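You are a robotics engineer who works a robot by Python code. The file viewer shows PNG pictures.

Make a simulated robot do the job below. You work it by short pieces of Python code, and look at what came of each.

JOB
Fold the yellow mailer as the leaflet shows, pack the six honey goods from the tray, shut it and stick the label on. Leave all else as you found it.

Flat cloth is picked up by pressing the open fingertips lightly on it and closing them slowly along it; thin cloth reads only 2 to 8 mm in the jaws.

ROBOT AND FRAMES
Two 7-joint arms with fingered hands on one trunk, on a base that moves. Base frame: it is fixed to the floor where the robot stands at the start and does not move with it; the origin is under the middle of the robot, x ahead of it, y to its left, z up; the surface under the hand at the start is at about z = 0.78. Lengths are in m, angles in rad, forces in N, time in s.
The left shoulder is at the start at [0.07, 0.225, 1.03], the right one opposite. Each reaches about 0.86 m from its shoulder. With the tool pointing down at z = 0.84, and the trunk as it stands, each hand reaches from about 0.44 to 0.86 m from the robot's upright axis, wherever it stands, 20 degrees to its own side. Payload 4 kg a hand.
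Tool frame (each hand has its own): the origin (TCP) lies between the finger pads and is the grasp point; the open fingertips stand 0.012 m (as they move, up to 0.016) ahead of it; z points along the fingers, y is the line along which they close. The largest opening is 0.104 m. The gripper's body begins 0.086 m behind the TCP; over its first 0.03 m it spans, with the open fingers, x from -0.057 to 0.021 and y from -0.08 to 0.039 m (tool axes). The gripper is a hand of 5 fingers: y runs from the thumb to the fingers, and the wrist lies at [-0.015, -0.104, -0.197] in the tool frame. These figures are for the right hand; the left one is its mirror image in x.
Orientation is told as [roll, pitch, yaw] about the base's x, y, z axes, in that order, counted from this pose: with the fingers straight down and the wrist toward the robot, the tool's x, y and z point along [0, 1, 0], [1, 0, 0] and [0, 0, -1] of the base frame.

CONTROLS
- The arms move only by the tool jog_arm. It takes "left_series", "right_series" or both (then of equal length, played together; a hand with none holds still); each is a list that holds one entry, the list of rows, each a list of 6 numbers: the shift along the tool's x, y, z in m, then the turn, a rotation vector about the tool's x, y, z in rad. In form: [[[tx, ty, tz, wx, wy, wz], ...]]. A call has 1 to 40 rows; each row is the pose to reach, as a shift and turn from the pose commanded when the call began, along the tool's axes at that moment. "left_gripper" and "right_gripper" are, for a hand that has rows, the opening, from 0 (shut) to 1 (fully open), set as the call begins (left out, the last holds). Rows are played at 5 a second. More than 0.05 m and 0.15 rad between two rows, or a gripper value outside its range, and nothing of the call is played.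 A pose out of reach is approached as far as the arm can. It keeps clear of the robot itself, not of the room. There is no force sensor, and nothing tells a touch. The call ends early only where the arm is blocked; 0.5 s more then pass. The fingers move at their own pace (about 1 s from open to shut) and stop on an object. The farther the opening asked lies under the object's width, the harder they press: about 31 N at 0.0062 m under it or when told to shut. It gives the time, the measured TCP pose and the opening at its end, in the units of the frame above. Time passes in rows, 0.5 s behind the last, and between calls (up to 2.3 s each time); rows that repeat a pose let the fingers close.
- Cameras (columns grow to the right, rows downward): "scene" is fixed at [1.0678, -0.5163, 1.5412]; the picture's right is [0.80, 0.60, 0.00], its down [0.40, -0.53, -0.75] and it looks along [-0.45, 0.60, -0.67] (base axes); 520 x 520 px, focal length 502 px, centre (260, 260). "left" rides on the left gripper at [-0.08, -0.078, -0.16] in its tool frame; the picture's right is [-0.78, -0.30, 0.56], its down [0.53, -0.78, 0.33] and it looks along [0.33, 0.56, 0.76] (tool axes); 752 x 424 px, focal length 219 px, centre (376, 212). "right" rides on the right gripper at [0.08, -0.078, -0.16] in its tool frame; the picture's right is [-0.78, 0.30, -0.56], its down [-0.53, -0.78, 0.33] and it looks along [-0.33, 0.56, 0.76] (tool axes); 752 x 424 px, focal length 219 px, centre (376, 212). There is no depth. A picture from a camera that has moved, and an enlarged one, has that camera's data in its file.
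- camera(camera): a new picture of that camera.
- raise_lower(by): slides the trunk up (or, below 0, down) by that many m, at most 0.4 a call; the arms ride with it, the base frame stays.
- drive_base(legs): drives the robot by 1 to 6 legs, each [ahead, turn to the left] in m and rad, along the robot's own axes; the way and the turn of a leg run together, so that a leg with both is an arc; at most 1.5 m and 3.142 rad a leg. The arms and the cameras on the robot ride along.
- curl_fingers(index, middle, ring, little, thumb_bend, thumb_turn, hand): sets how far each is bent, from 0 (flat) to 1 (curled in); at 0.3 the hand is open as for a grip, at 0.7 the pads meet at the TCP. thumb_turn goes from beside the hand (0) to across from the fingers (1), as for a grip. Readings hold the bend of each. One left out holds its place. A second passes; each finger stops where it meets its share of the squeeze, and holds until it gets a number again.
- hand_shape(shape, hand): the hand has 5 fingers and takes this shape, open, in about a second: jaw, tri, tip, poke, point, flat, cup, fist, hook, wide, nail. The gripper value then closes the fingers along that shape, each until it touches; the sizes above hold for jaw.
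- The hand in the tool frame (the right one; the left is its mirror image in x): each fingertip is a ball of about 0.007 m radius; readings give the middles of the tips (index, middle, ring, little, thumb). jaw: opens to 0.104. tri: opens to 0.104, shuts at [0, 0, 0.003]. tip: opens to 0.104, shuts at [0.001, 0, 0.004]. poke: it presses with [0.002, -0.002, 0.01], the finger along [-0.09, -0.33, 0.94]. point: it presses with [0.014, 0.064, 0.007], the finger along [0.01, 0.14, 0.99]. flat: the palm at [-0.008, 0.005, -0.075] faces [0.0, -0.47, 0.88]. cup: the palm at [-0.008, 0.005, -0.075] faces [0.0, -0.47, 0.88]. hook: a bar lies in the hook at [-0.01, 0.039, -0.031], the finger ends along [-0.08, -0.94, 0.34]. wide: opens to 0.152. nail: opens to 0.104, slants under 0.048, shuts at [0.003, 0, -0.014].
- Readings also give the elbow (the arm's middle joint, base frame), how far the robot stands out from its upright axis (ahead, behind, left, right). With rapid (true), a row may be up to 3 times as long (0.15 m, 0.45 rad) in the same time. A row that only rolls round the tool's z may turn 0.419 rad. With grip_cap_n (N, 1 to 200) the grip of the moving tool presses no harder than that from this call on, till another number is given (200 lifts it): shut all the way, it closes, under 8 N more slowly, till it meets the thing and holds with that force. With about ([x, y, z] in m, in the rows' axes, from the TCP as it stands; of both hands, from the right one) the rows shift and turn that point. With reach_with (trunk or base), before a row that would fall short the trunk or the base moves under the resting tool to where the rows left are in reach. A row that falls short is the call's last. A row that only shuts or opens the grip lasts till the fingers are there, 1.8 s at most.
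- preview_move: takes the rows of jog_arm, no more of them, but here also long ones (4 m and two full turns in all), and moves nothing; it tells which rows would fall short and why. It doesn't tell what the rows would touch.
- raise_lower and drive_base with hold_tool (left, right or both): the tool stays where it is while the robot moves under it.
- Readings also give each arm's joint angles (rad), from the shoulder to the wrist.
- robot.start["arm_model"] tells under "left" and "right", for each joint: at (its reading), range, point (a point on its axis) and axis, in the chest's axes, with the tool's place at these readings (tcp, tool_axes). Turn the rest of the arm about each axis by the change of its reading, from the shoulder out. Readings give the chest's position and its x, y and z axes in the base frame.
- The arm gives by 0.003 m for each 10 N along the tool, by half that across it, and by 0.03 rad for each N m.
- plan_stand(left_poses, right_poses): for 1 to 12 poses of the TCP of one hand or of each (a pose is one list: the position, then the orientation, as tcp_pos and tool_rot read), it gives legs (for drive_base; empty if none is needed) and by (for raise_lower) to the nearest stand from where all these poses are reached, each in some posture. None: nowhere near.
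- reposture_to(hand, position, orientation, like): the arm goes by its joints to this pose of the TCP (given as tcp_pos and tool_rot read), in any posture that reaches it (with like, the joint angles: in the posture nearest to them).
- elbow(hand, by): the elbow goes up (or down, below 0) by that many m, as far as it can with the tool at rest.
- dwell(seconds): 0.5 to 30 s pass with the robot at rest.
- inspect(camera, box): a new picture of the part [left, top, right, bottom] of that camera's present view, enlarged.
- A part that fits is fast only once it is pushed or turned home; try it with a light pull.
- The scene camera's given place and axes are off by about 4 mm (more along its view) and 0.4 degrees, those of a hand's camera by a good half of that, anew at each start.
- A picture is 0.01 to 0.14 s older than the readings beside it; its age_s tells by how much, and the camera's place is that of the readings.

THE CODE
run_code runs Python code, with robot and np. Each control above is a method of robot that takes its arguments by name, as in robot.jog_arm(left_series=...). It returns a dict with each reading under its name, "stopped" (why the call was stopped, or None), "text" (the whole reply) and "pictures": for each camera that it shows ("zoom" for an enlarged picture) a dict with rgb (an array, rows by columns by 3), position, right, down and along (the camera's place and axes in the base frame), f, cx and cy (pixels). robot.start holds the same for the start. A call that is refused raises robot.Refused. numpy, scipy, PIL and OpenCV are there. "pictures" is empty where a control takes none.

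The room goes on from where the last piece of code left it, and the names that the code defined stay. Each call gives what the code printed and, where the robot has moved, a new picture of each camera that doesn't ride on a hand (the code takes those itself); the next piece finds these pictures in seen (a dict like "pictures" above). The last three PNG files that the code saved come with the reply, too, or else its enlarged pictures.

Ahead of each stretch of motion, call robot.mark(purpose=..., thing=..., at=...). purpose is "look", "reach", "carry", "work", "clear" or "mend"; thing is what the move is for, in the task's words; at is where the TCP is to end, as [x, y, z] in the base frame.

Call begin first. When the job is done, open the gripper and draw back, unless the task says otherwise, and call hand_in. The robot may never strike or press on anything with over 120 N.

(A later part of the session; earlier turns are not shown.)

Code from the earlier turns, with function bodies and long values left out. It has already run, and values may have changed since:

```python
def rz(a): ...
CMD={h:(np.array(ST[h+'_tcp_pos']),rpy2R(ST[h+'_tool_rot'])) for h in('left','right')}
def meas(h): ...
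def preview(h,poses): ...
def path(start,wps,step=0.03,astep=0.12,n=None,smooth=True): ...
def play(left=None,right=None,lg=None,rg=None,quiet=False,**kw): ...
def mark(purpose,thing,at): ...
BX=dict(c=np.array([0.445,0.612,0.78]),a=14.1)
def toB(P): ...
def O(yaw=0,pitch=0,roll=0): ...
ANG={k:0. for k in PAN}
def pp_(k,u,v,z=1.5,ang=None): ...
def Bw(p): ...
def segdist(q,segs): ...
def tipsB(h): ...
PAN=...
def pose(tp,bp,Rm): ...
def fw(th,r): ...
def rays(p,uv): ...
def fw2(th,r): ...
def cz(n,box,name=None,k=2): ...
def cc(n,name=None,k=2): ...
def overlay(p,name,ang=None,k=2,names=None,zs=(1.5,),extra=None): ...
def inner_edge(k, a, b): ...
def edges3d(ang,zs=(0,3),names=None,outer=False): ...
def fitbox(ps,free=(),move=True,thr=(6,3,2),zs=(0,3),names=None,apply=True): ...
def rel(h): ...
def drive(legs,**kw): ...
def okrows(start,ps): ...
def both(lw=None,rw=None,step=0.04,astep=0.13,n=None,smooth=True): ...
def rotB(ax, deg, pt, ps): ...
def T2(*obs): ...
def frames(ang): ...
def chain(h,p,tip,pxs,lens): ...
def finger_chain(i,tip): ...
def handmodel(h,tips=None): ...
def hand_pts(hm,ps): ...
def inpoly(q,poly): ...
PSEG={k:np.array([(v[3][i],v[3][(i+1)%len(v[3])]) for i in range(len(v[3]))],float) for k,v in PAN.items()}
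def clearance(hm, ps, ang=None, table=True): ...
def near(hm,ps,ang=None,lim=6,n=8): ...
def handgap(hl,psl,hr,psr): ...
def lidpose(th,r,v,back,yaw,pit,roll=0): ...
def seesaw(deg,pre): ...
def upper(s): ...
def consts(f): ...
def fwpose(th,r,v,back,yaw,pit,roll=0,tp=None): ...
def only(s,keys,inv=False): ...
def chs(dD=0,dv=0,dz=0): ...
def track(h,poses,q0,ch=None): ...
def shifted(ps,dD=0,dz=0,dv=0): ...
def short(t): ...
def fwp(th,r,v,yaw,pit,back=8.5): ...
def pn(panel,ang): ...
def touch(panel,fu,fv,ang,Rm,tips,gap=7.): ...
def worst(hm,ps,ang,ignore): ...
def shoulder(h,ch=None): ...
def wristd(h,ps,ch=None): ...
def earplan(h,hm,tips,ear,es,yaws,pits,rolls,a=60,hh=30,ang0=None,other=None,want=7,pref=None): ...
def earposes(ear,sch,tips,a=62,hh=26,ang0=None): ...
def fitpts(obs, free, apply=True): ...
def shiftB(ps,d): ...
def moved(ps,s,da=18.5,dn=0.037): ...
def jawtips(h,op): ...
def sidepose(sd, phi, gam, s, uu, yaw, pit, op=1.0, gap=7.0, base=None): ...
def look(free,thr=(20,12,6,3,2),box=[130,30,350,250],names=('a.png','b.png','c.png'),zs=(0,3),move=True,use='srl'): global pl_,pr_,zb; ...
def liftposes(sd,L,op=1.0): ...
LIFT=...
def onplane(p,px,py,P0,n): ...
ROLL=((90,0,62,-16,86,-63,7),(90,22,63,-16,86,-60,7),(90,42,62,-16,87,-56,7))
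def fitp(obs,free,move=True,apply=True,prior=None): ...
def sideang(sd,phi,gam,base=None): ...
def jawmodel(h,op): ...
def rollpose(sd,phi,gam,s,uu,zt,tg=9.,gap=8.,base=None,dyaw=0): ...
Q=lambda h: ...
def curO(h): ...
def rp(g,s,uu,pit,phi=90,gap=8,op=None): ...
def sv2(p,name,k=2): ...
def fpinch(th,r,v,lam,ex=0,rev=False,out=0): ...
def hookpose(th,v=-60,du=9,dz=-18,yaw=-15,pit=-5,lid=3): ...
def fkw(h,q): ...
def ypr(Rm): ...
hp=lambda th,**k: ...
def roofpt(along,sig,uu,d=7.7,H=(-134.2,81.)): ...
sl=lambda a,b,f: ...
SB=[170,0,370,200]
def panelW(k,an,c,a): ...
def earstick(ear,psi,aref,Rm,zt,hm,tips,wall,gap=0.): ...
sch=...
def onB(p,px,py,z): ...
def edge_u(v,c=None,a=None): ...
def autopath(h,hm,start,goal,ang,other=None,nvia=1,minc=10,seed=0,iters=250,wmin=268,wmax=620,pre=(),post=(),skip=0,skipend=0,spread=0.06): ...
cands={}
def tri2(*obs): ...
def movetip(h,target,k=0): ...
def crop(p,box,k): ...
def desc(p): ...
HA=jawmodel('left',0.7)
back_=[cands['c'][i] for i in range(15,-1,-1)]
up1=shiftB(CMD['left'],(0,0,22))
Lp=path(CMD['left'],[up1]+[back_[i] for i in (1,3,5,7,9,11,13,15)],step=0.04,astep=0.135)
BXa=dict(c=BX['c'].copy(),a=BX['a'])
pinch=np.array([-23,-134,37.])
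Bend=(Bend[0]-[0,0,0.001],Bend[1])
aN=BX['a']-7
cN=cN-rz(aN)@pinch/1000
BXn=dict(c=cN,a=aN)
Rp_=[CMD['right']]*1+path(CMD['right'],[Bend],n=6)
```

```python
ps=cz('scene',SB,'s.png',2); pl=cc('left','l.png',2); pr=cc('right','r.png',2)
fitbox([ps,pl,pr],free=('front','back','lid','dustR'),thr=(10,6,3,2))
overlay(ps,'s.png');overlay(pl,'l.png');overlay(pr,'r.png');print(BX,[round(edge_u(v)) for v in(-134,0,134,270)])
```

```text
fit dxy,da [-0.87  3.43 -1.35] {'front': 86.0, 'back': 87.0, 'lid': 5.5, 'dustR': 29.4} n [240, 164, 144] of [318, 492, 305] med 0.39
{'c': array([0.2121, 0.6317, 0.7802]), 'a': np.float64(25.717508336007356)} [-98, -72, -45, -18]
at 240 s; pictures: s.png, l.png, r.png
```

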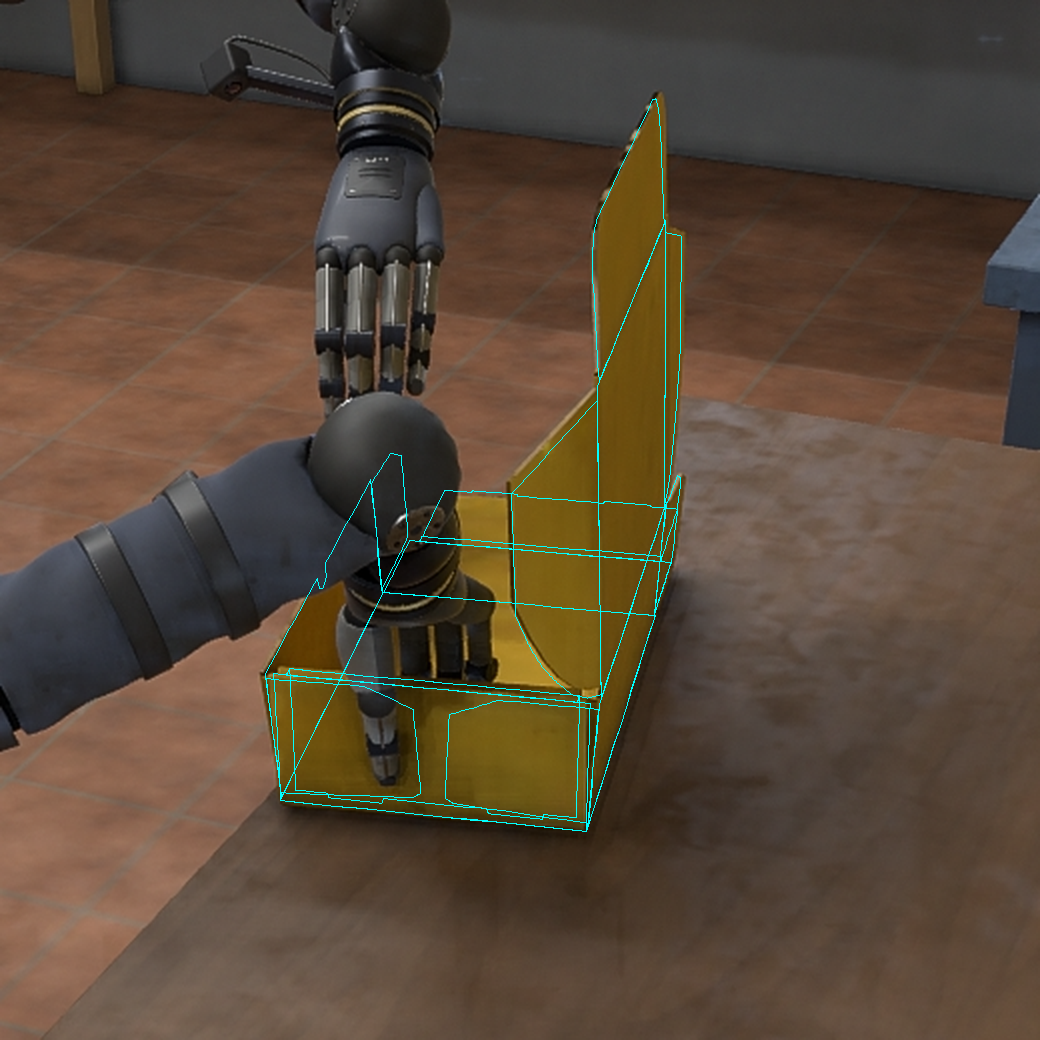

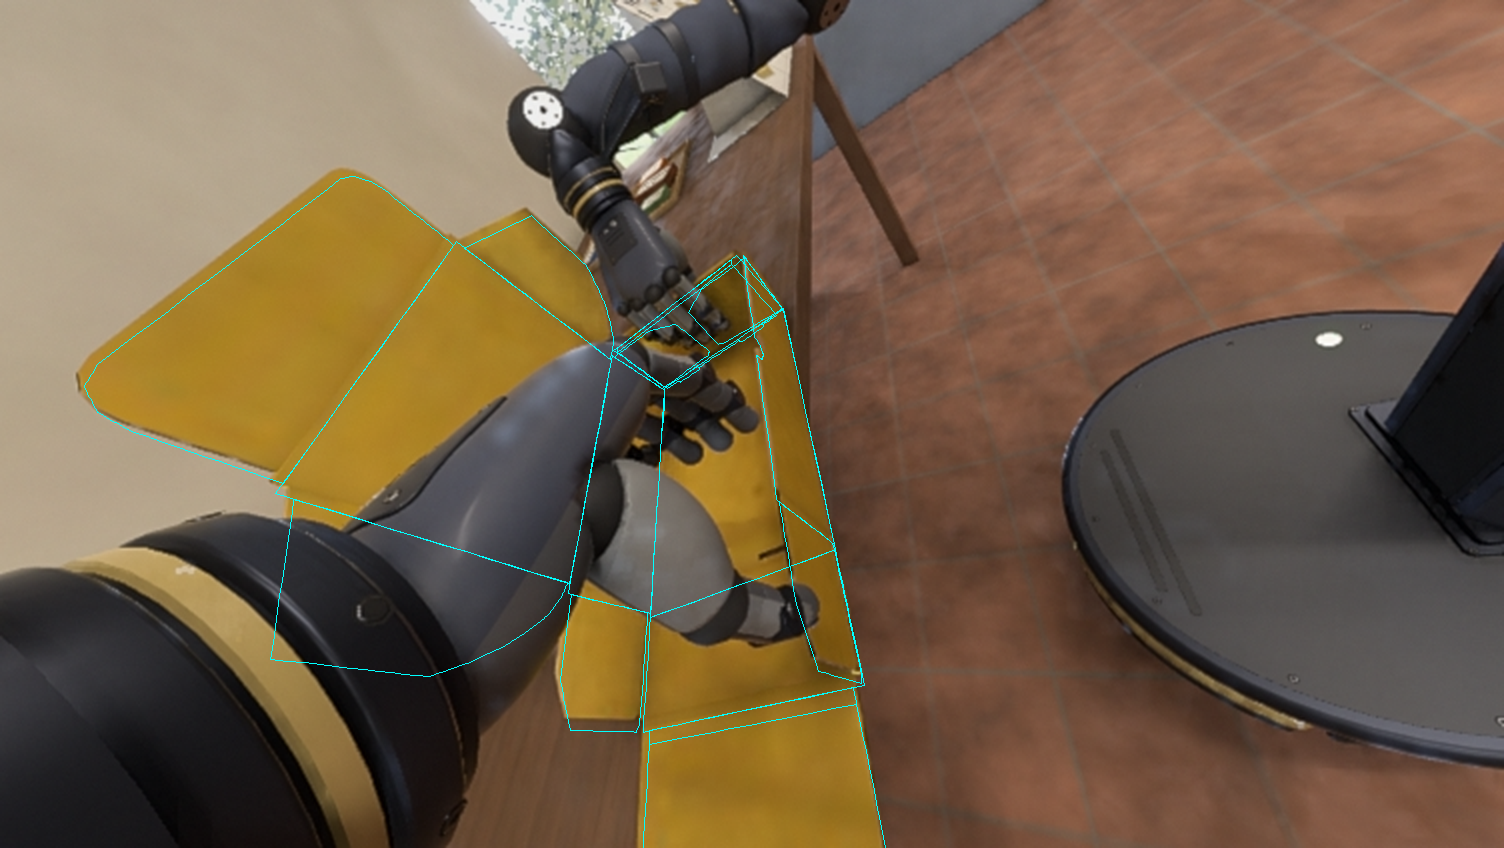

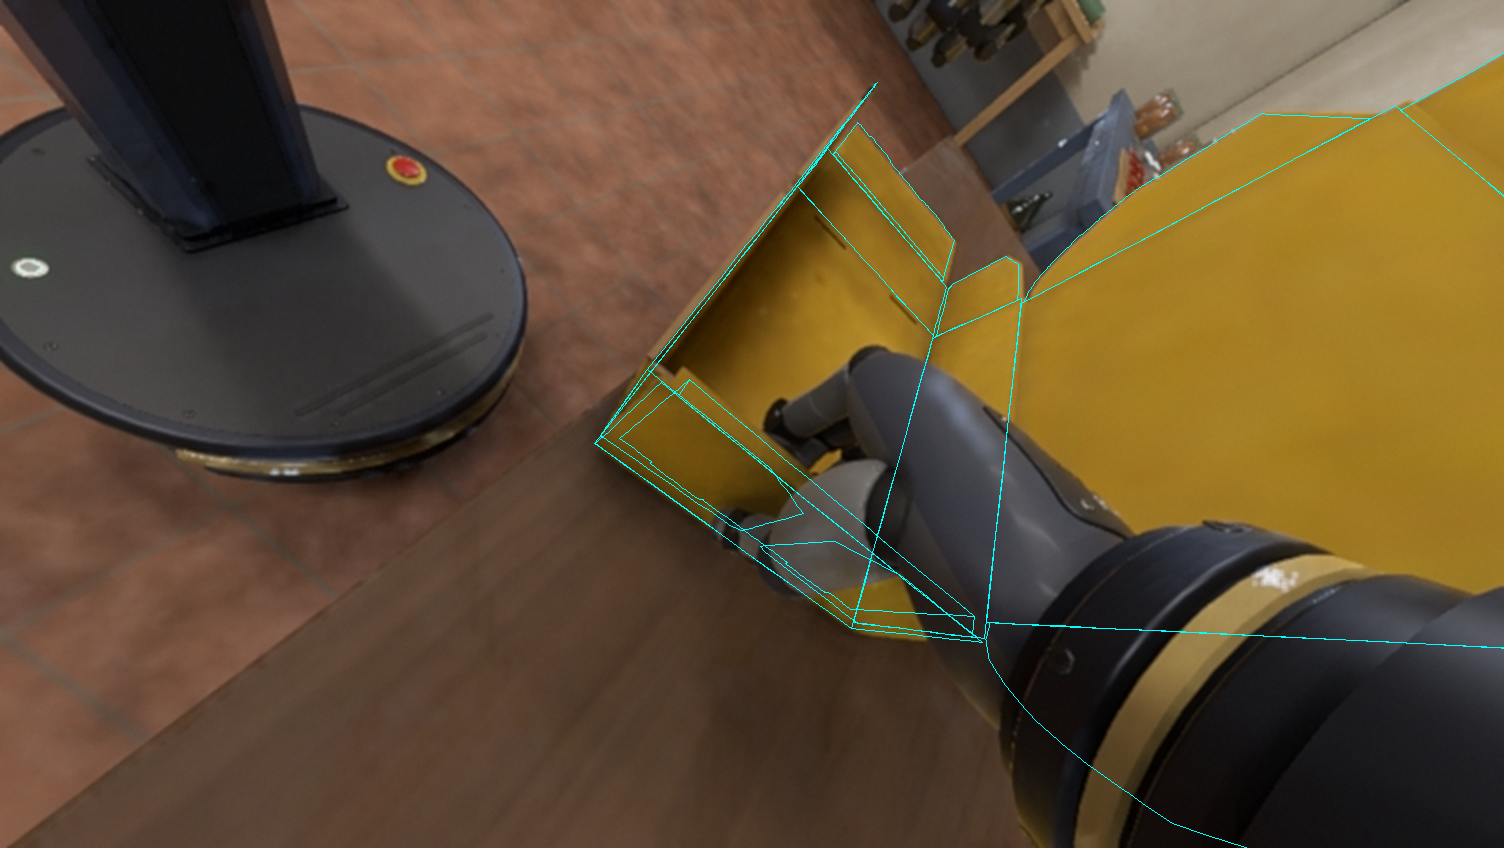

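```python
pz=cz('left',[330,140,400,195],'z1.png',2)
pz2=cz('scene',[210,110,297,170],'z2.png',2)
print(tipsB('right').round(1))
```

```text
[[ -31.5 -126.7   32.8]
 [ -13.6 -126.2   33.7]
 [   1.8 -124.8   40. ]
 [  17.2 -122.7   51. ]
 [ -25.1 -144.4   35.5]]
at 240 s; pictures: z1.png, z2.png
```

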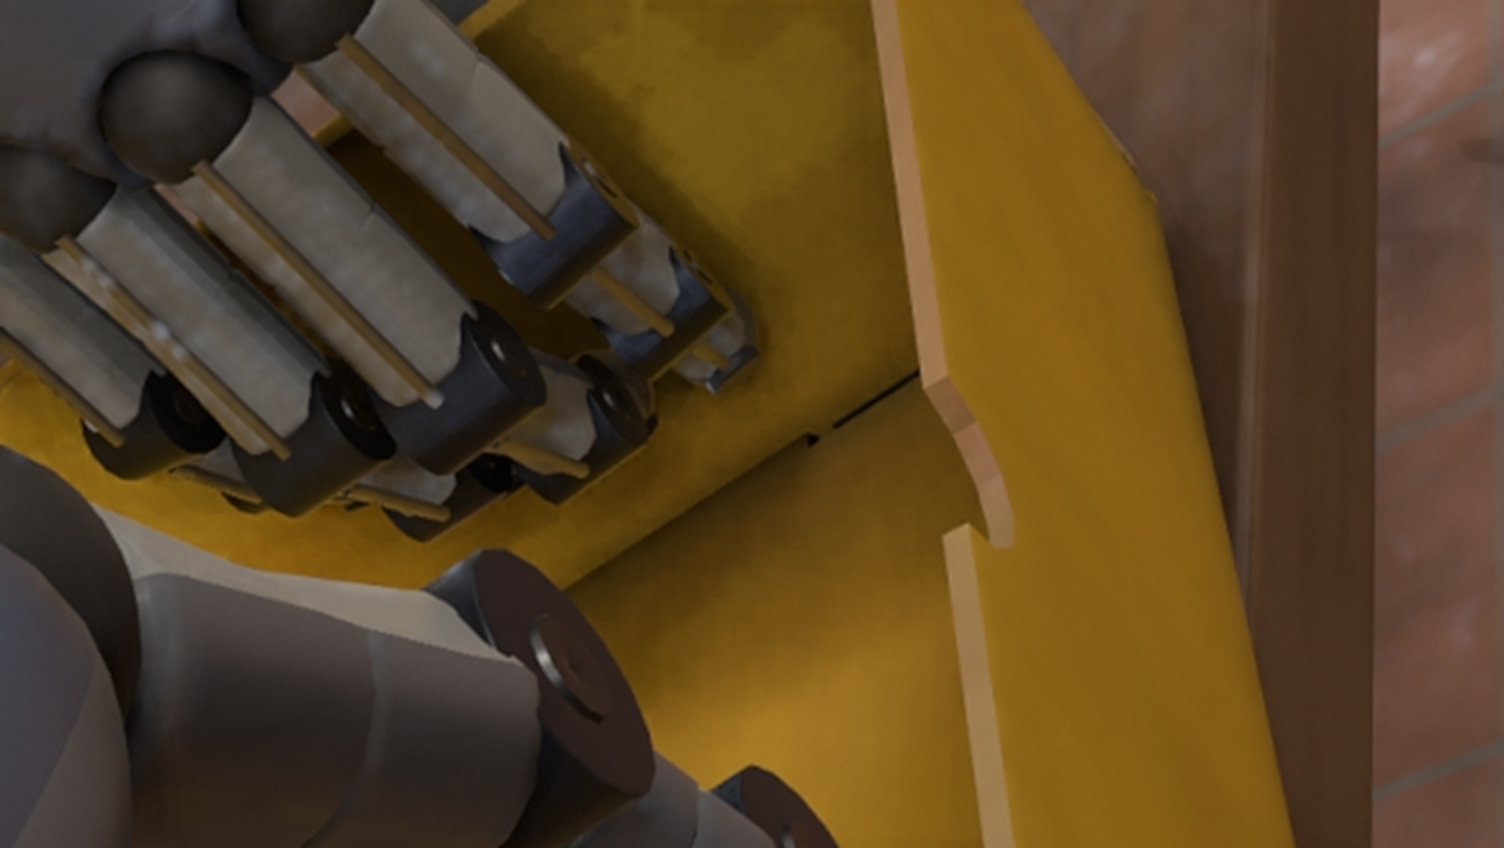

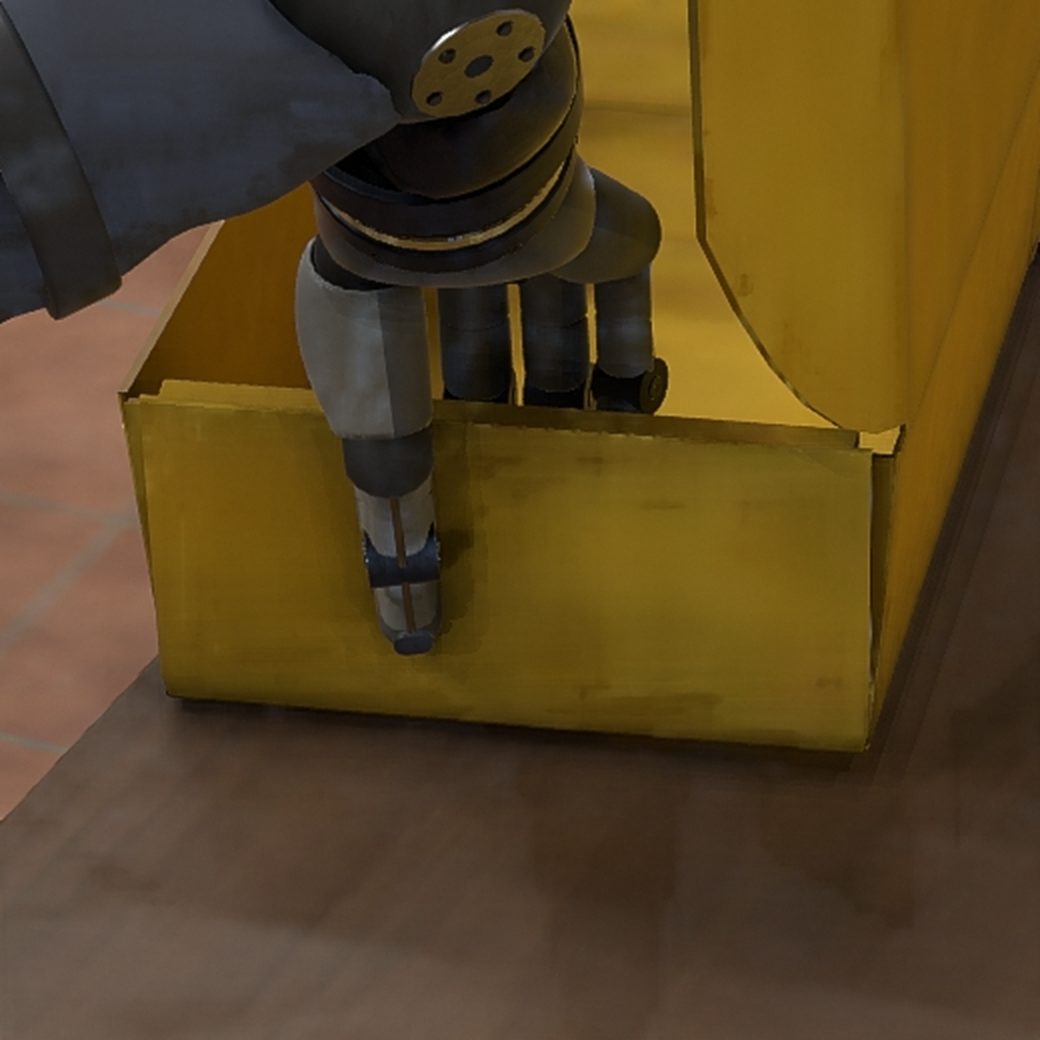

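```python
p1=shiftB(CMD['right'],(0,0,-2))
mark('clear','yellow mailer: right wall',p1[0])
r=play(right=[p1,p1,p1],rg=0.3)
```

```text
right tcp [0.2495 0.5006 0.8165] rpy [ -0.7   3.1 121.4] err mm [-1.4  0.8  1. ] deg [-0.  -0.   0.2] gap 0.0286 q [ 0.84  0.44 -0.82  1.56 -1.74  1.57  2.1 ]
at 241 s; pictures: scene
```

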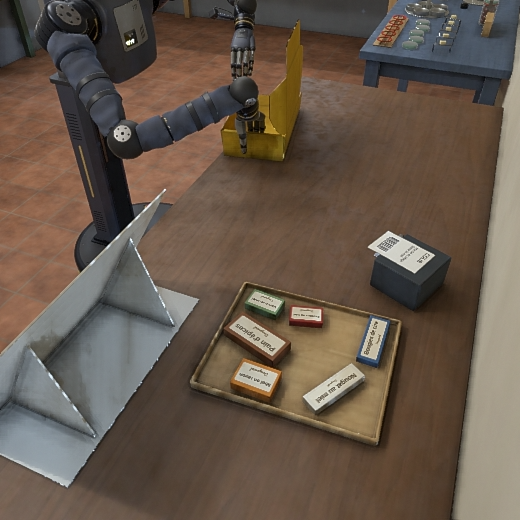

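```python
pzb=cz('left',[330,140,400,195],'z1.png',2)
pz2=cz('scene',[210,110,297,170],'z2.png',2)
print(tipsB('right').round(1))
```

```text
[[ -31.8 -112.    31. ]
 [ -14.7 -112.9   32.4]
 [   1.9 -112.1   36. ]
 [  16.8 -109.4   46.9]
 [ -21.5 -157.5   34.2]]
at 241 s; pictures: z1.png, z2.png
```

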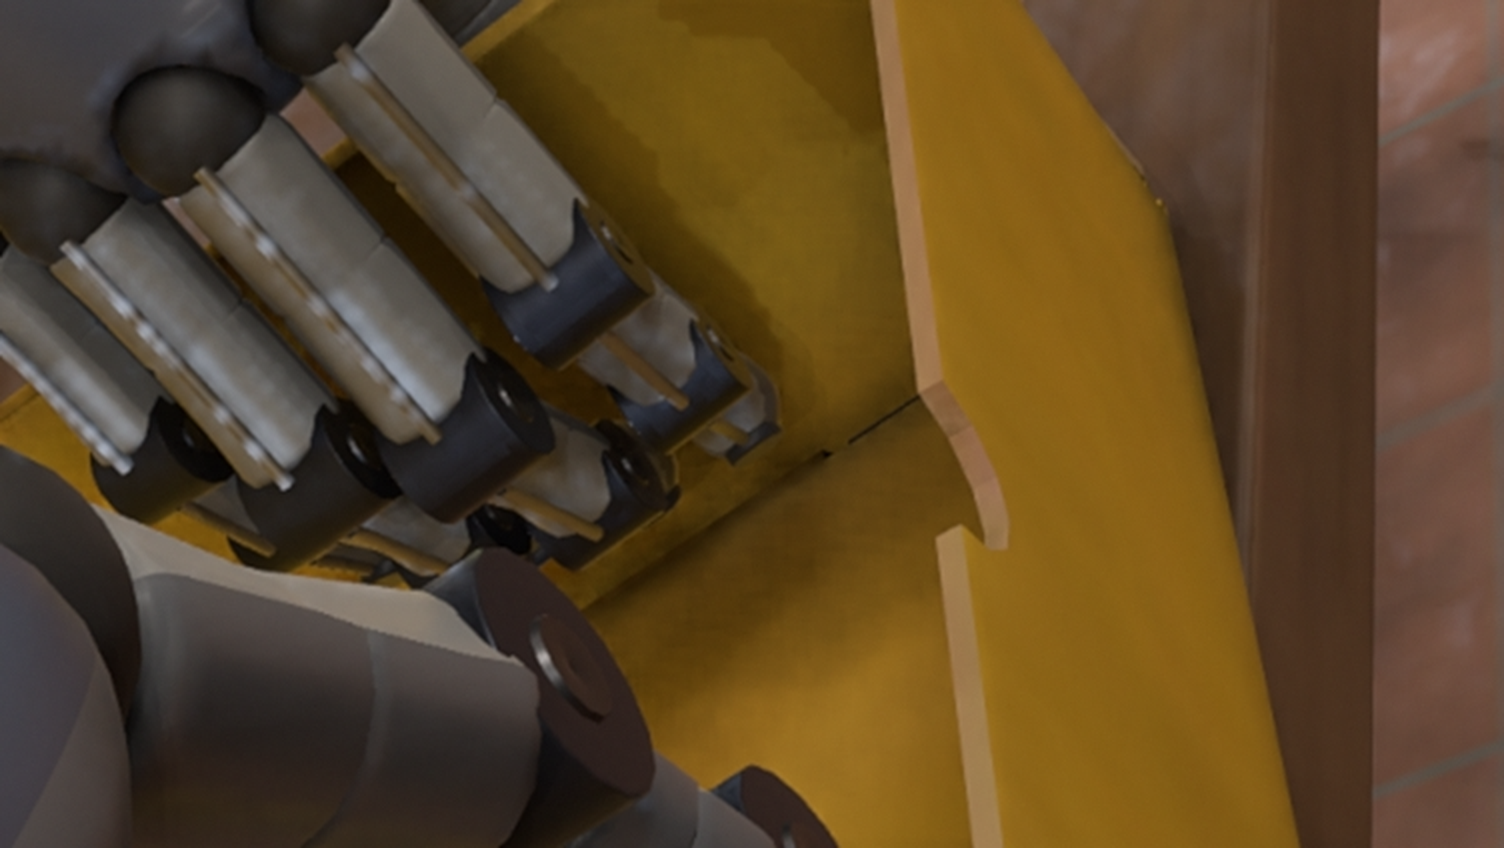

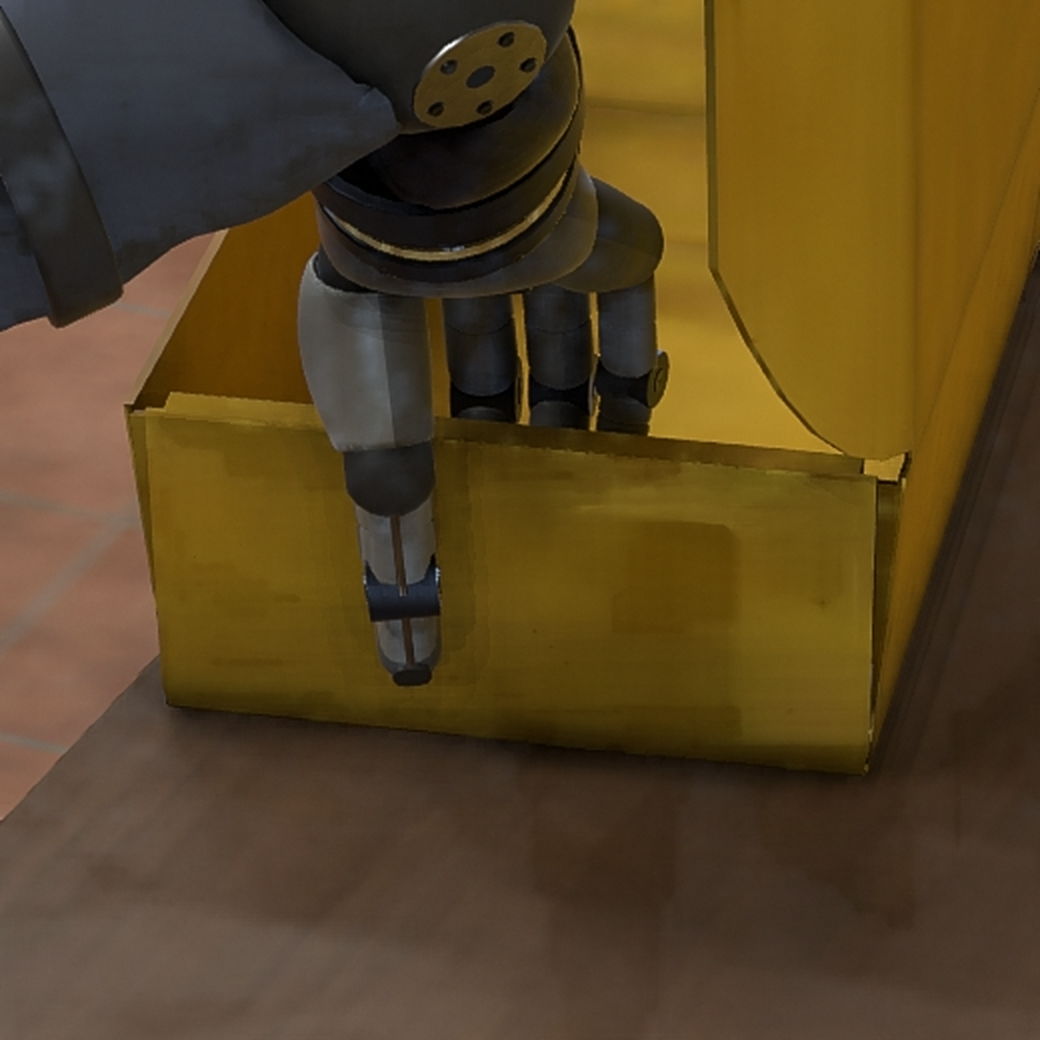

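```python
ps=cz('scene',SB,'s.png',2); pl=cc('left','l.png',2); pr=cc('right','r.png',2)
fitbox([ps,pl,pr],free=('front','back','lid','dustR','tuck','dustL'),thr=(6,3,2))
overlay(pl,'l.png');overlay(pr,'r.png');print(BX,[round(edge_u(v)) for v in(-134,0,134,270)])
print(toB(shoulder('left')),toB(shoulder('right')))
tA=jawtips('left',0.7);HA=jawmodel('left',0.7)
def contact(hm,ps,an,panel):
    X=hand_pts(hm,ps);Rr,t=frames(an)[panel];q=(X-t)@Rr;dz=q[:,2]-1.5
    d2=np.where(inpoly(q,PAN[panel][3]),0,segdist(q[:,:2],PSEG[panel]));g=np.hypot(d2,dz)-1.5-hm[2];i=g.argmin()
    return hm[0][i],g[i],q[i],d2[i]
for psi,aref,o,wall,gap in sch:
    p,an=earstick('earFL',psi,aref,O(*o),35,HA,tA,min(wall,87),gap)
    c=contact(HA,p,an,'earFL')
    print(psi,desc(p),round(wristd('left',p)),c[0],'lever',round(c[2][1]-131),'z',round(-c[2][0]-88),near(HA,p,an,lim=10,n=4))
```

```text
fit dxy,da [ 0.11 -1.47 -0.36] {'front': 87.2, 'back': 86.4, 'lid': 4.5, 'dustR': 29.9, 'tuck': 7.5, 'dustL': 0.3} n [194, 211, 160] of [302, 482, 348] med 0.31
{'c': array([0.2122, 0.6302, 0.7802]), 'a': np.float64(25.35968431299498)} [-97, -71, -46, -19]
[-385.5308  238.6689  350.1636] [-470.2405 -203.2788  350.0907]
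0 ([-158.0, 229.0, 23.0], [-85.0, -10.0, 3.0]) 295 littleM lever 60 z 71 
0 ([-146.0, 229.0, 24.0], [-85.0, -10.0, 3.0]) 304 littleM lever 58 z 64 littleM-earFL:-0o littleD-earFL:-0o littleP-earFL:9o
25 ([-117.0, 238.0, 27.0], [-85.0, -8.0, 3.0]) 325 littleM lever 68 z 64 littleM-earFL:-0o littleD-earFL:-0o
50 ([-86.0, 228.0, 30.0], [-85.0, -6.0, 3.0]) 342 littleM lever 74 z 64 littleM-earFL:0o littleD-earFL:0o ringM-earFL:5o ringD-earFL:5o
75 ([-67.0, 205.0, 33.0], [-85.0, -5.0, 0.0]) 359 ringM lever 61 z 67 ringM-earFL:-0o middleP-earFL:1o middleM-earFL:1o ringD-earFL:1o
100 ([-53.0, 185.0, 33.0], [-88.0, -5.0, -0.0]) 373 middleM lever 49 z 65 middleM-earFL:0o middleP-earFL:0o middleD-earFL:2o indexM-earFL:4o
120 ([-39.0, 162.0, 36.0], [-92.0, -5.0, 0.0]) 389 indexM lever 45 z 49 indexM-earFL:-0o indexD-earFL:-0o indexP-earFL:2o middleM-earFL:2o
140 ([-36.0, 136.0, 38.0], [-96.0, -5.0, -3.0]) 408 indexM lever 60 z 51 indexM-earFL:0o indexD-earFL:0o indexP-earFL:4o middleM-earFL:8o
160 ([-50.0, 120.0, 38.0], [-100.0, -5.0, -5.0]) 408 indexM lever 62 z 52 indexM-earFL:0o indexD-earFL:0o indexP-earFL:6o
at 241 s; pictures: s.png, l.png, r.png
```

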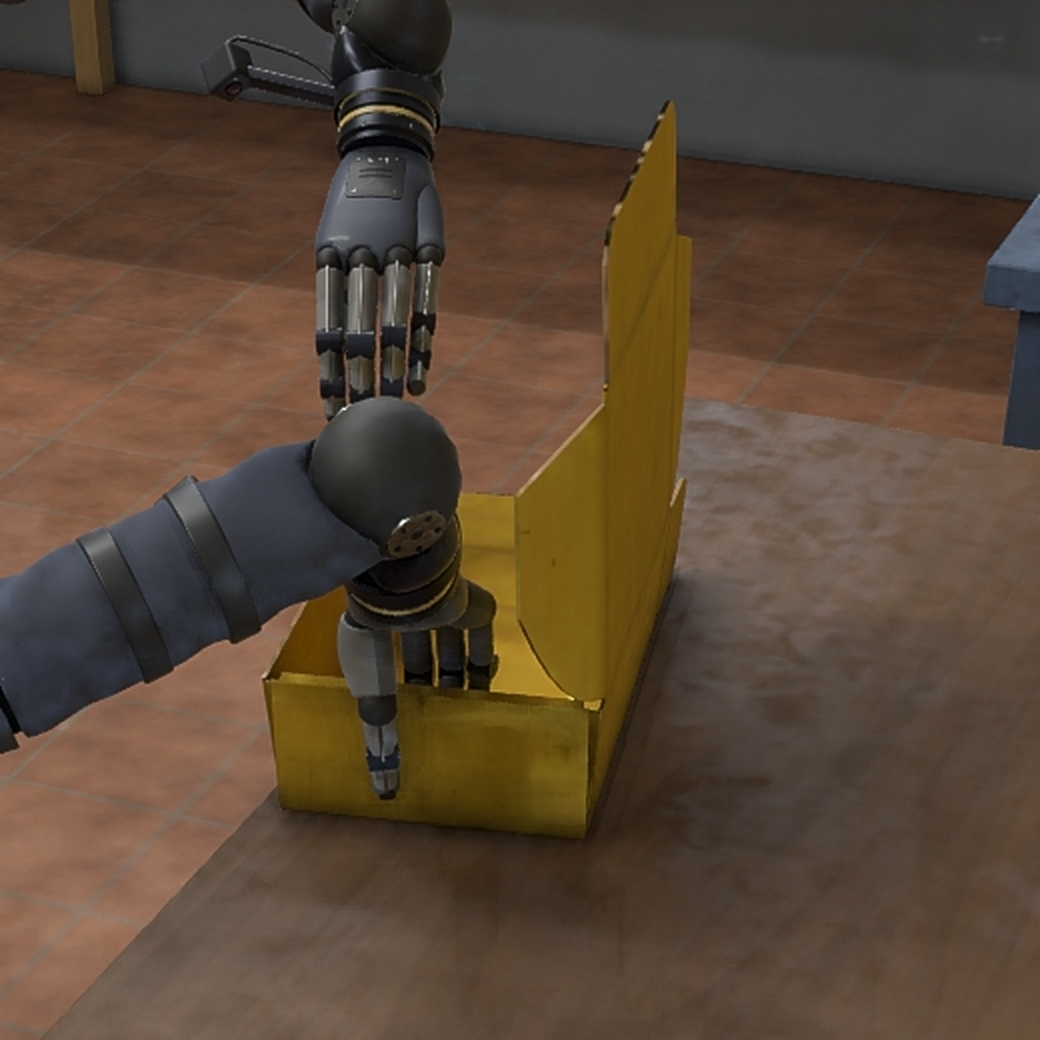

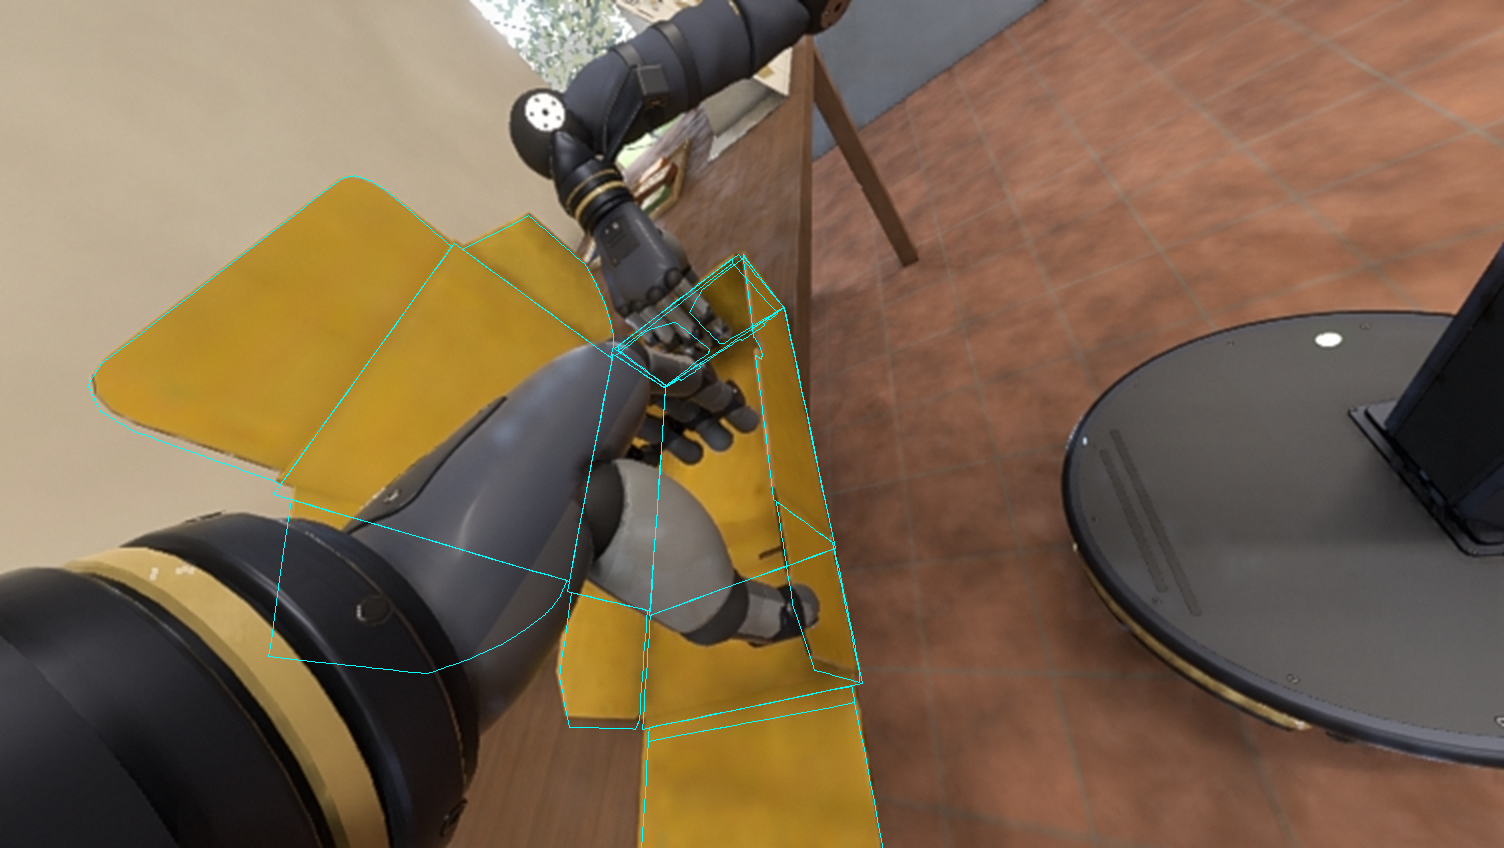

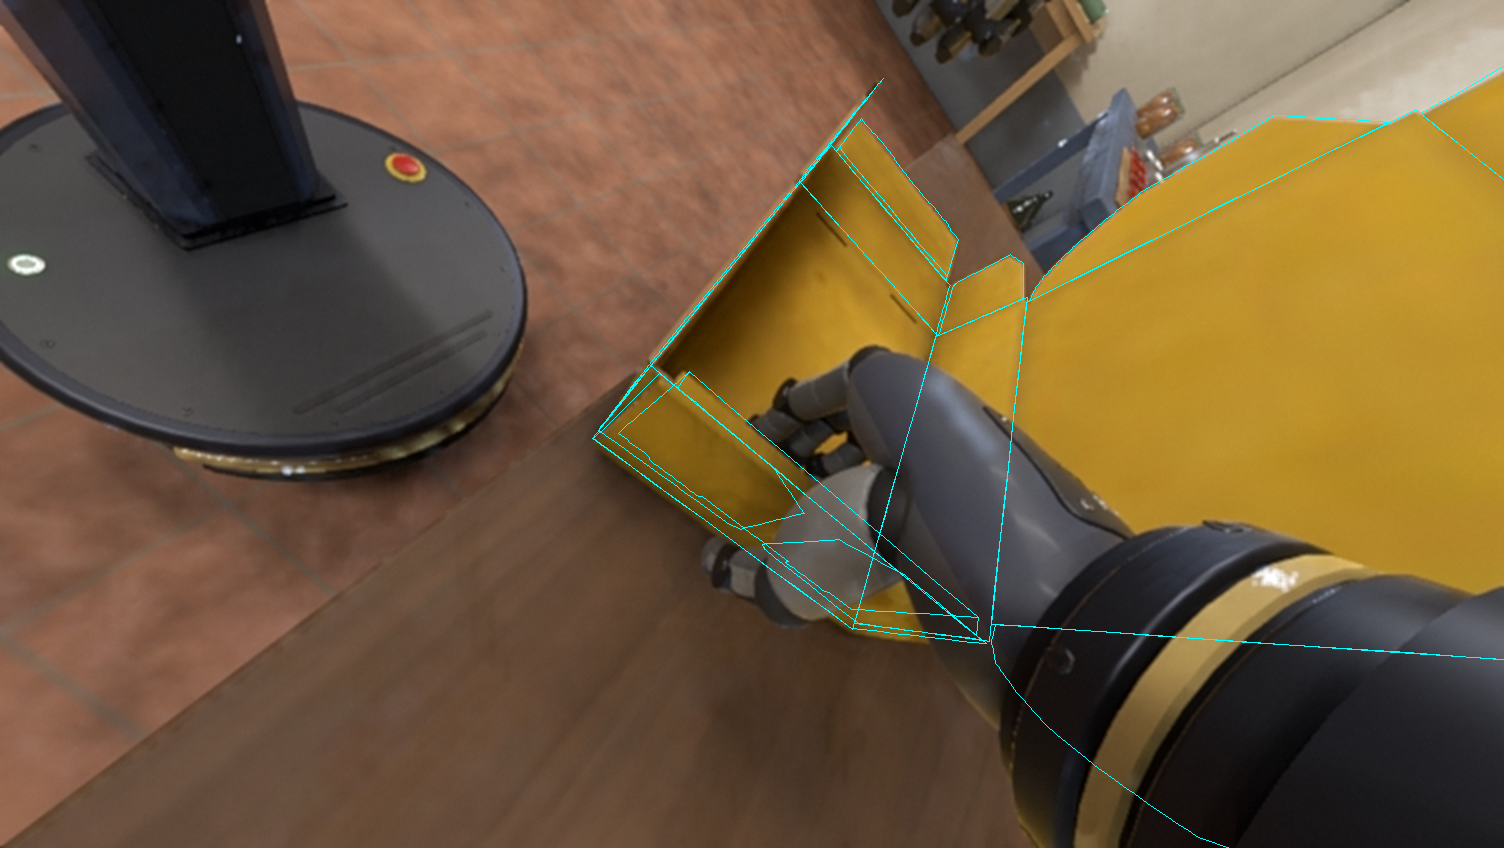

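```python
ANG['tuck']=4
def fastclear(hm,ps,an,panels):
    X=hand_pts(hm,ps);F=frames(an);out={}
    for k in panels:
        Rr,t=F[k];q=(X-t)@Rr;dz=q[:,2]-1.5
        d2=np.where(inpoly(q,PAN[k][3]),0,segdist(q[:,:2],PSEG[k]));out[k]=np.hypot(d2,dz)-1.5-hm[2]
    return out
def earpose(ear,psi,aref,zt,Rm,hm,tips,an,gap=0):
    su=-1 if ear[3]=='F' else 1; sv=-1 if ear[4]=='R' else 1
    an=dict(an);an[ear]=psi
    ps=pose(tips[0],pp_(ear,su*(87.8+zt),sv*(130.8+aref),-60,an),Rm);n=pn(ear,an)
    for it in range(7):
        g=fastclear(hm,ps,an,[ear])[ear].min(); ps=shiftB(ps,-n*(g-gap))
    return ps,an
Banch=pose([0,0,0],(-10,-45,13.5),O(90,0,0)); HB=jawmodel('right',0.8)
anE=dict(ANG,earFL=97)
res={}
for op in (0.,0.35,0.7):
  hm=jawmodel('left',op);tp=jawtips('left',op)
  for yaw in (-20,-45,-70,-90):
    for pit in (-10,-25,-40):
      row=[]
      for psi in (0,30,60,90,120,140,160):
        best=None
        for aref in (50,62,72):
          for zt in (30,45):
            p,an=earpose('earBL',psi,aref,zt,O(yaw,pit,0),hm,tp,anE)
            c=contact(hm,p,an,'earBL');lev=c[2][1]-131
            f=fastclear(hm,p,an,['base','back','lid','dustL','outL','inL','earFL'])
            g=min(v.min() for v in f.values());k=min(f,key=lambda k:f[k].min())
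            sc=min(g,12)-max(0,45-lev)*0.5-max(0,lev-76)*2-(10 if abs(c[1])>1.5 else 0)
            if best is None or sc>best[0]: best=(sc,k,aref,zt)
        row.append(best)
      res[op,yaw,pit]=row
      if min(b[0] for b in row)>-3: print(op,yaw,pit,[(round(b[0]),b[1],b[2],b[3]) for b in row])
```

```text
0.0 -20 -25 [(1, 'dustL', 50, 30), (12, 'outL', 72, 30), (12, 'outL', 50, 30), (12, 'outL', 50, 30), (8, 'earFL', 50, 45), (8, 'earFL', 72, 45), (12, 'back', 72, 30)]
0.0 -45 -25 [(12, 'dustL', 72, 30), (12, 'outL', 62, 30), (12, 'outL', 50, 30), (12, 'dustL', 50, 30), (12, 'dustL', 62, 30), (1, 'earFL', 72, 45), (-2, 'lid', 72, 45)]
0.0 -70 -10 [(4, 'dustL', 72, 30), (3, 'dustL', 72, 30), (8, 'dustL', 72, 30), (12, 'dustL', 72, 30), (11, 'earFL', 72, 30), (7, 'earFL', 72, 45), (10, 'lid', 72, 45)]
0.0 -70 -25 [(12, 'dustL', 62, 30), (12, 'dustL', 62, 30), (12, 'dustL', 62, 30), (12, 'dustL', 72, 30), (10, 'earFL', 72, 30), (5, 'earFL', 72, 30), (7, 'lid', 72, 45)]
0.0 -70 -40 [(12, 'outL', 50, 30), (12, 'outL', 50, 30), (12, 'outL', 50, 30), (12, 'outL', 62, 30), (9, 'earFL', 72, 30), (3, 'earFL', 72, 30), (7, 'earFL', 72, 30)]
0.0 -90 -25 [(12, 'dustL', 62, 30), (12, 'dustL', 72, 45), (8, 'dustL', 72, 30), (7, 'dustL', 72, 30), (5, 'earFL', 72, 45), (10, 'earFL', 72, 45), (12, 'lid', 72, 30)]
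0.0 -90 -40 [(12, 'outL', 50, 30), (12, 'outL', 50, 30), (12, 'outL', 62, 30), (12, 'dustL', 72, 30), (3, 'dustL', 72, 30), (7, 'dustL', 72, 45), (9, 'dustL', 72, 30)]
0.35 -20 -10 [(10, 'dustL', 72, 30), (12, 'outL', 62, 30), (12, 'dustL', 50, 45), (12, 'outL', 50, 30), (12, 'earFL', 50, 30), (0, 'earFL', 72, 45), (10, 'lid', 72, 45)]
0.35 -45 -25 [(12, 'inL', 62, 45), (12, 'inL', 50, 45), (12, 'outL', 50, 45), (12, 'dustL', 50, 45), (12, 'dustL', 62, 45), (10, 'earFL', 62, 45), (-1, 'lid', 62, 45)]
0.35 -45 -40 [(3, 'inL', 62, 45), (5, 'inL', 72, 45), (7, 'outL', 62, 45), (8, 'outL', 72, 45), (7, 'outL', 62, 45), (7, 'base', 62, 45), (-1, 'lid', 62, 45)]
0.35 -70 -10 [(12, 'inL', 72, 30), (12, 'inL', 72, 30), (12, 'dustL', 62, 30), (12, 'dustL', 72, 30), (11, 'earFL', 72, 30), (6, 'outL', 72, 30), (8, 'lid', 72, 45)]
0.35 -70 -25 [(12, 'dustL', 50, 45), (12, 'inL', 62, 45), (12, 'dustL', 62, 45), (12, 'dustL', 72, 45), (10, 'dustL', 72, 45), (12, 'lid', 72, 45), (7, 'lid', 72, 45)]
0.35 -70 -40 [(11, 'inL', 62, 45), (5, 'inL', 62, 45), (7, 'outL', 72, 45), (8, 'outL', 72, 45), (5, 'outL', 72, 45), (7, 'base', 72, 45), (1, 'base', 72, 45)]
0.35 -90 -10 [(12, 'dustL', 62, 30), (12, 'inL', 72, 30), (9, 'dustL', 72, 30), (7, 'dustL', 72, 30), (5, 'earFL', 72, 45), (11, 'earFL', 72, 45), (12, 'lid', 72, 30)]
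0.35 -90 -25 [(12, 'outL', 50, 30), (12, 'dustL', 62, 45), (8, 'dustL', 72, 45), (8, 'dustL', 72, 45), (11, 'dustL', 72, 45), (9, 'dustL', 72, 45), (8, 'dustL', 72, 45)]
0.35 -90 -40 [(12, 'outL', 50, 30), (5, 'inL', 62, 45), (7, 'outL', 72, 45), (8, 'outL', 72, 45), (7, 'outL', 72, 45), (3, 'outL', 72, 45), (7, 'dustL', 72, 45)]
0.7 -20 -10 [(12, 'dustL', 72, 45), (12, 'dustL', 50, 45), (12, 'dustL', 50, 45), (12, 'outL', 50, 45), (12, 'earFL', 50, 45), (1, 'earFL', 50, 45), (6, 'earFL', 72, 45)]
0.7 -20 -25 [(-1, 'inL', 72, 45), (1, 'inL', 72, 45), (3, 'outL', 72, 45), (4, 'outL', 62, 45), (3, 'outL', 62, 45), (-1, 'earFL', 50, 45), (0, 'earFL', 72, 45)]
0.7 -45 -10 [(12, 'dustL', 62, 45), (12, 'dustL', 50, 45), (12, 'dustL', 50, 45), (12, 'dustL', 62, 45), (12, 'dustL', 72, 45), (9, 'lid', 72, 45), (7, 'earFL', 72, 45)]
0.7 -45 -25 [(-1, 'inL', 72, 45), (1, 'inL', 72, 45), (3, 'inL', 62, 45), (4, 'outL', 72, 45), (4, 'outL', 72, 45), (3, 'outL', 72, 45), (0, 'earFL', 72, 45)]
0.7 -70 -10 [(12, 'dustL', 62, 45), (12, 'dustL', 62, 45), (12, 'dustL', 62, 45), (12, 'dustL', 72, 45), (10, 'dustL', 72, 45), (12, 'lid', 72, 45), (9, 'outL', 72, 30)]
0.7 -70 -25 [(0, 'inL', 50, 45), (1, 'inL', 72, 45), (3, 'inL', 62, 45), (5, 'inL', 72, 45), (1, 'outL', 72, 45), (3, 'outL', 72, 45), (-2, 'outL', 72, 45)]
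0.7 -90 -10 [(12, 'dustL', 50, 30), (12, 'dustL', 62, 45), (10, 'inL', 72, 30), (11, 'dustL', 72, 30), (12, 'dustL', 72, 45), (10, 'outL', 72, 30), (11, 'lid', 72, 30)]
0.7 -90 -25 [(12, 'inL', 50, 30), (1, 'inL', 72, 45), (3, 'inL', 72, 45), (4, 'inL', 72, 45), (4, 'outL', 72, 45), (-1, 'outL', 72, 45), (4, 'outL', 72, 45)]
at 241 s; pictures: none, as the robot has not moved
```

```python
EP=[earstick('earFL',psi,aref,O(*o),35,HA,tA,min(wall,87),gap) for psi,aref,o,wall,gap in sch]
Rw_=[pose([0,0,0],(-22,-134,80),O(95,2,0)),pose([0,0,0],(-20,-122,108),O(94,2,0)),pose([0,0,0],(-14,-60,108),O(92,1,0)),pose([0,0,0],(-10,-45,80),O(90,0,0)),pose([0,0,0],(-10,-45,22),O(90,0,0))]
Lw_=[pose([0,0,0],(-152,215,102),O(-85,-10,2)),pose([0,0,0],(-160,229,70),O(-85,-10,3)),EP[0][0]]
Lp,Rp_=both(Lw_,Rw_,step=0.035)
Rp_+= [shiftB(Banch,(0,0,0)),shiftB(Banch,(0,0,-6))]
print(len(Lp),len(Rp_))
for i,p in enumerate(Rp_): print(i,desc(p),near(jawmodel('right',min(0.8,0.3+0.2*i)),p,lim=8,n=3),'|',near(HA,Lp[min(i,len(Lp)-1)],lim=10,n=2))
sweep=path(EP[0][0],[e[0] for e in EP[1:]],step=0.014,astep=0.06)
print(len(sweep),short(preview('left',Lp+sweep)),'|',short(preview('right',Rp_)))
```

```text
7 9
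0 ([-22.0, -134.0, 68.0], [95.0, 2.0, -0.0]) indexD-inR:5o middleD-inR:7o | 
1 ([-21.0, -128.0, 103.0], [94.0, 2.0, 0.0])  | 
2 ([-18.0, -102.0, 108.0], [93.0, 2.0, -0.0])  | 
3 ([-15.0, -66.0, 108.0], [92.0, 1.0, -0.0])  | 
4 ([-10.0, -46.0, 87.0], [90.0, 0.0, -0.0])  | 
5 ([-10.0, -45.0, 56.0], [90.0, 0.0, 0.0])  | 
6 ([-10.0, -45.0, 22.0], [90.0, 0.0, 0.0])  | 
7 ([-10.0, -45.0, 14.0], [90.0, 0.0, 0.0]) middleD-base:-0i indexD-base:1i thumbD-base:1i | 
8 ([-10.0, -45.0, 7.0], [90.0, 0.0, 0.0]) middleD-base:-7i indexD-base:-6i thumbD-base:-5i | 
15 every row is in reach | every row is in reach
at 241 s; pictures: scene
```

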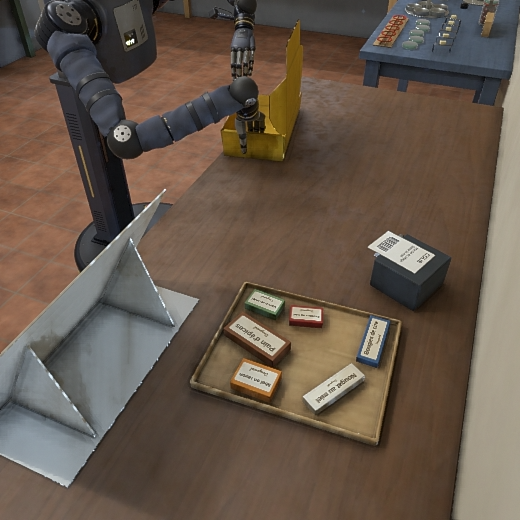

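```python
Lp,Rp_=both(Lw_,Rw_,step=0.028)
Rp_+= [shiftB(Banch,(0,0,0)),shiftB(Banch,(0,0,-6))]
mark('reach','yellow mailer: hold the base, go to the front left ear',Lp[-1][0])
r=play(left=Lp,right=Rp_,rg=0.8)
print(tipsB('right').round(1),tipsB('left').round(1))
```

```text
left tcp [-0.0322  0.768   0.8033] rpy [  2.6  -9.8 -59.4] err mm [-3.  -1.5  0.1] deg [-0.   0.5  0.2] gap 0.0704 q [ 0.54  1.7  -1.23  2.31  2.13 -0.42 -1.34]
right tcp [0.221  0.5854 0.7937] rpy [ -0.3  -0.5 115.2] err mm [-1.4  0.2  6. ] deg [ 0.5 -0.1 -0.2] gap 0.0827 q [ 0.82  0.28 -0.88  1.49 -1.85  1.42  2.26]
[[-16.9   3.9  10.5]
 [  0.3   3.4  11.3]
 [ 16.7   4.5  14.7]
 [ 31.6   5.7  29.4]
 [-11.3 -94.1  10.1]] [[-164.1  184.7   26.3]
 [-146.4  185.7   27.3]
 [-130.6  187.9   31. ]
 [-115.6  189.7   45.2]
 [-165.9  271.9   13.1]]
at 244 s; pictures: scene
```

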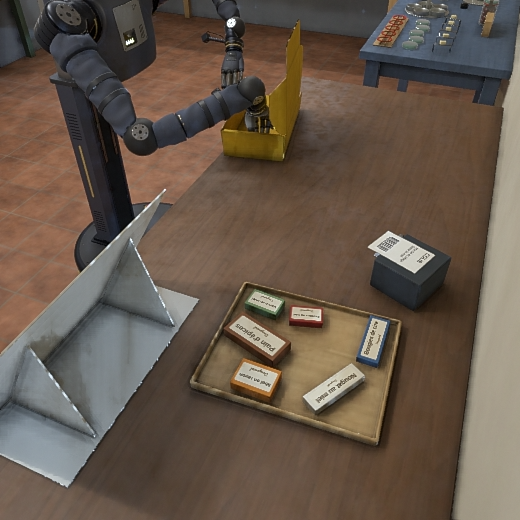

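```python
ps=cz('scene',SB,'s.png',2); pl=cc('left','l.png',2); pr=cc('right','r.png',2)
fitbox([ps,pl,pr],free=('front','back','lid','earFL','earBL'),thr=(6,3,2))
overlay(pl,'l.png');overlay(pr,'r.png');print(BX)
```

```text
fit dxy,da [-0.04 -0.06  0.07] {'front': 88.2, 'back': 86.4, 'lid': 4.5, 'earFL': 1.4, 'earBL': -0.3} n [243, 116, 246] of [296, 285, 597] med 0.37
{'c': array([0.2121, 0.6301, 0.7802]), 'a': np.float64(25.432213447539592)}
at 244 s; pictures: s.png, l.png, r.png
```

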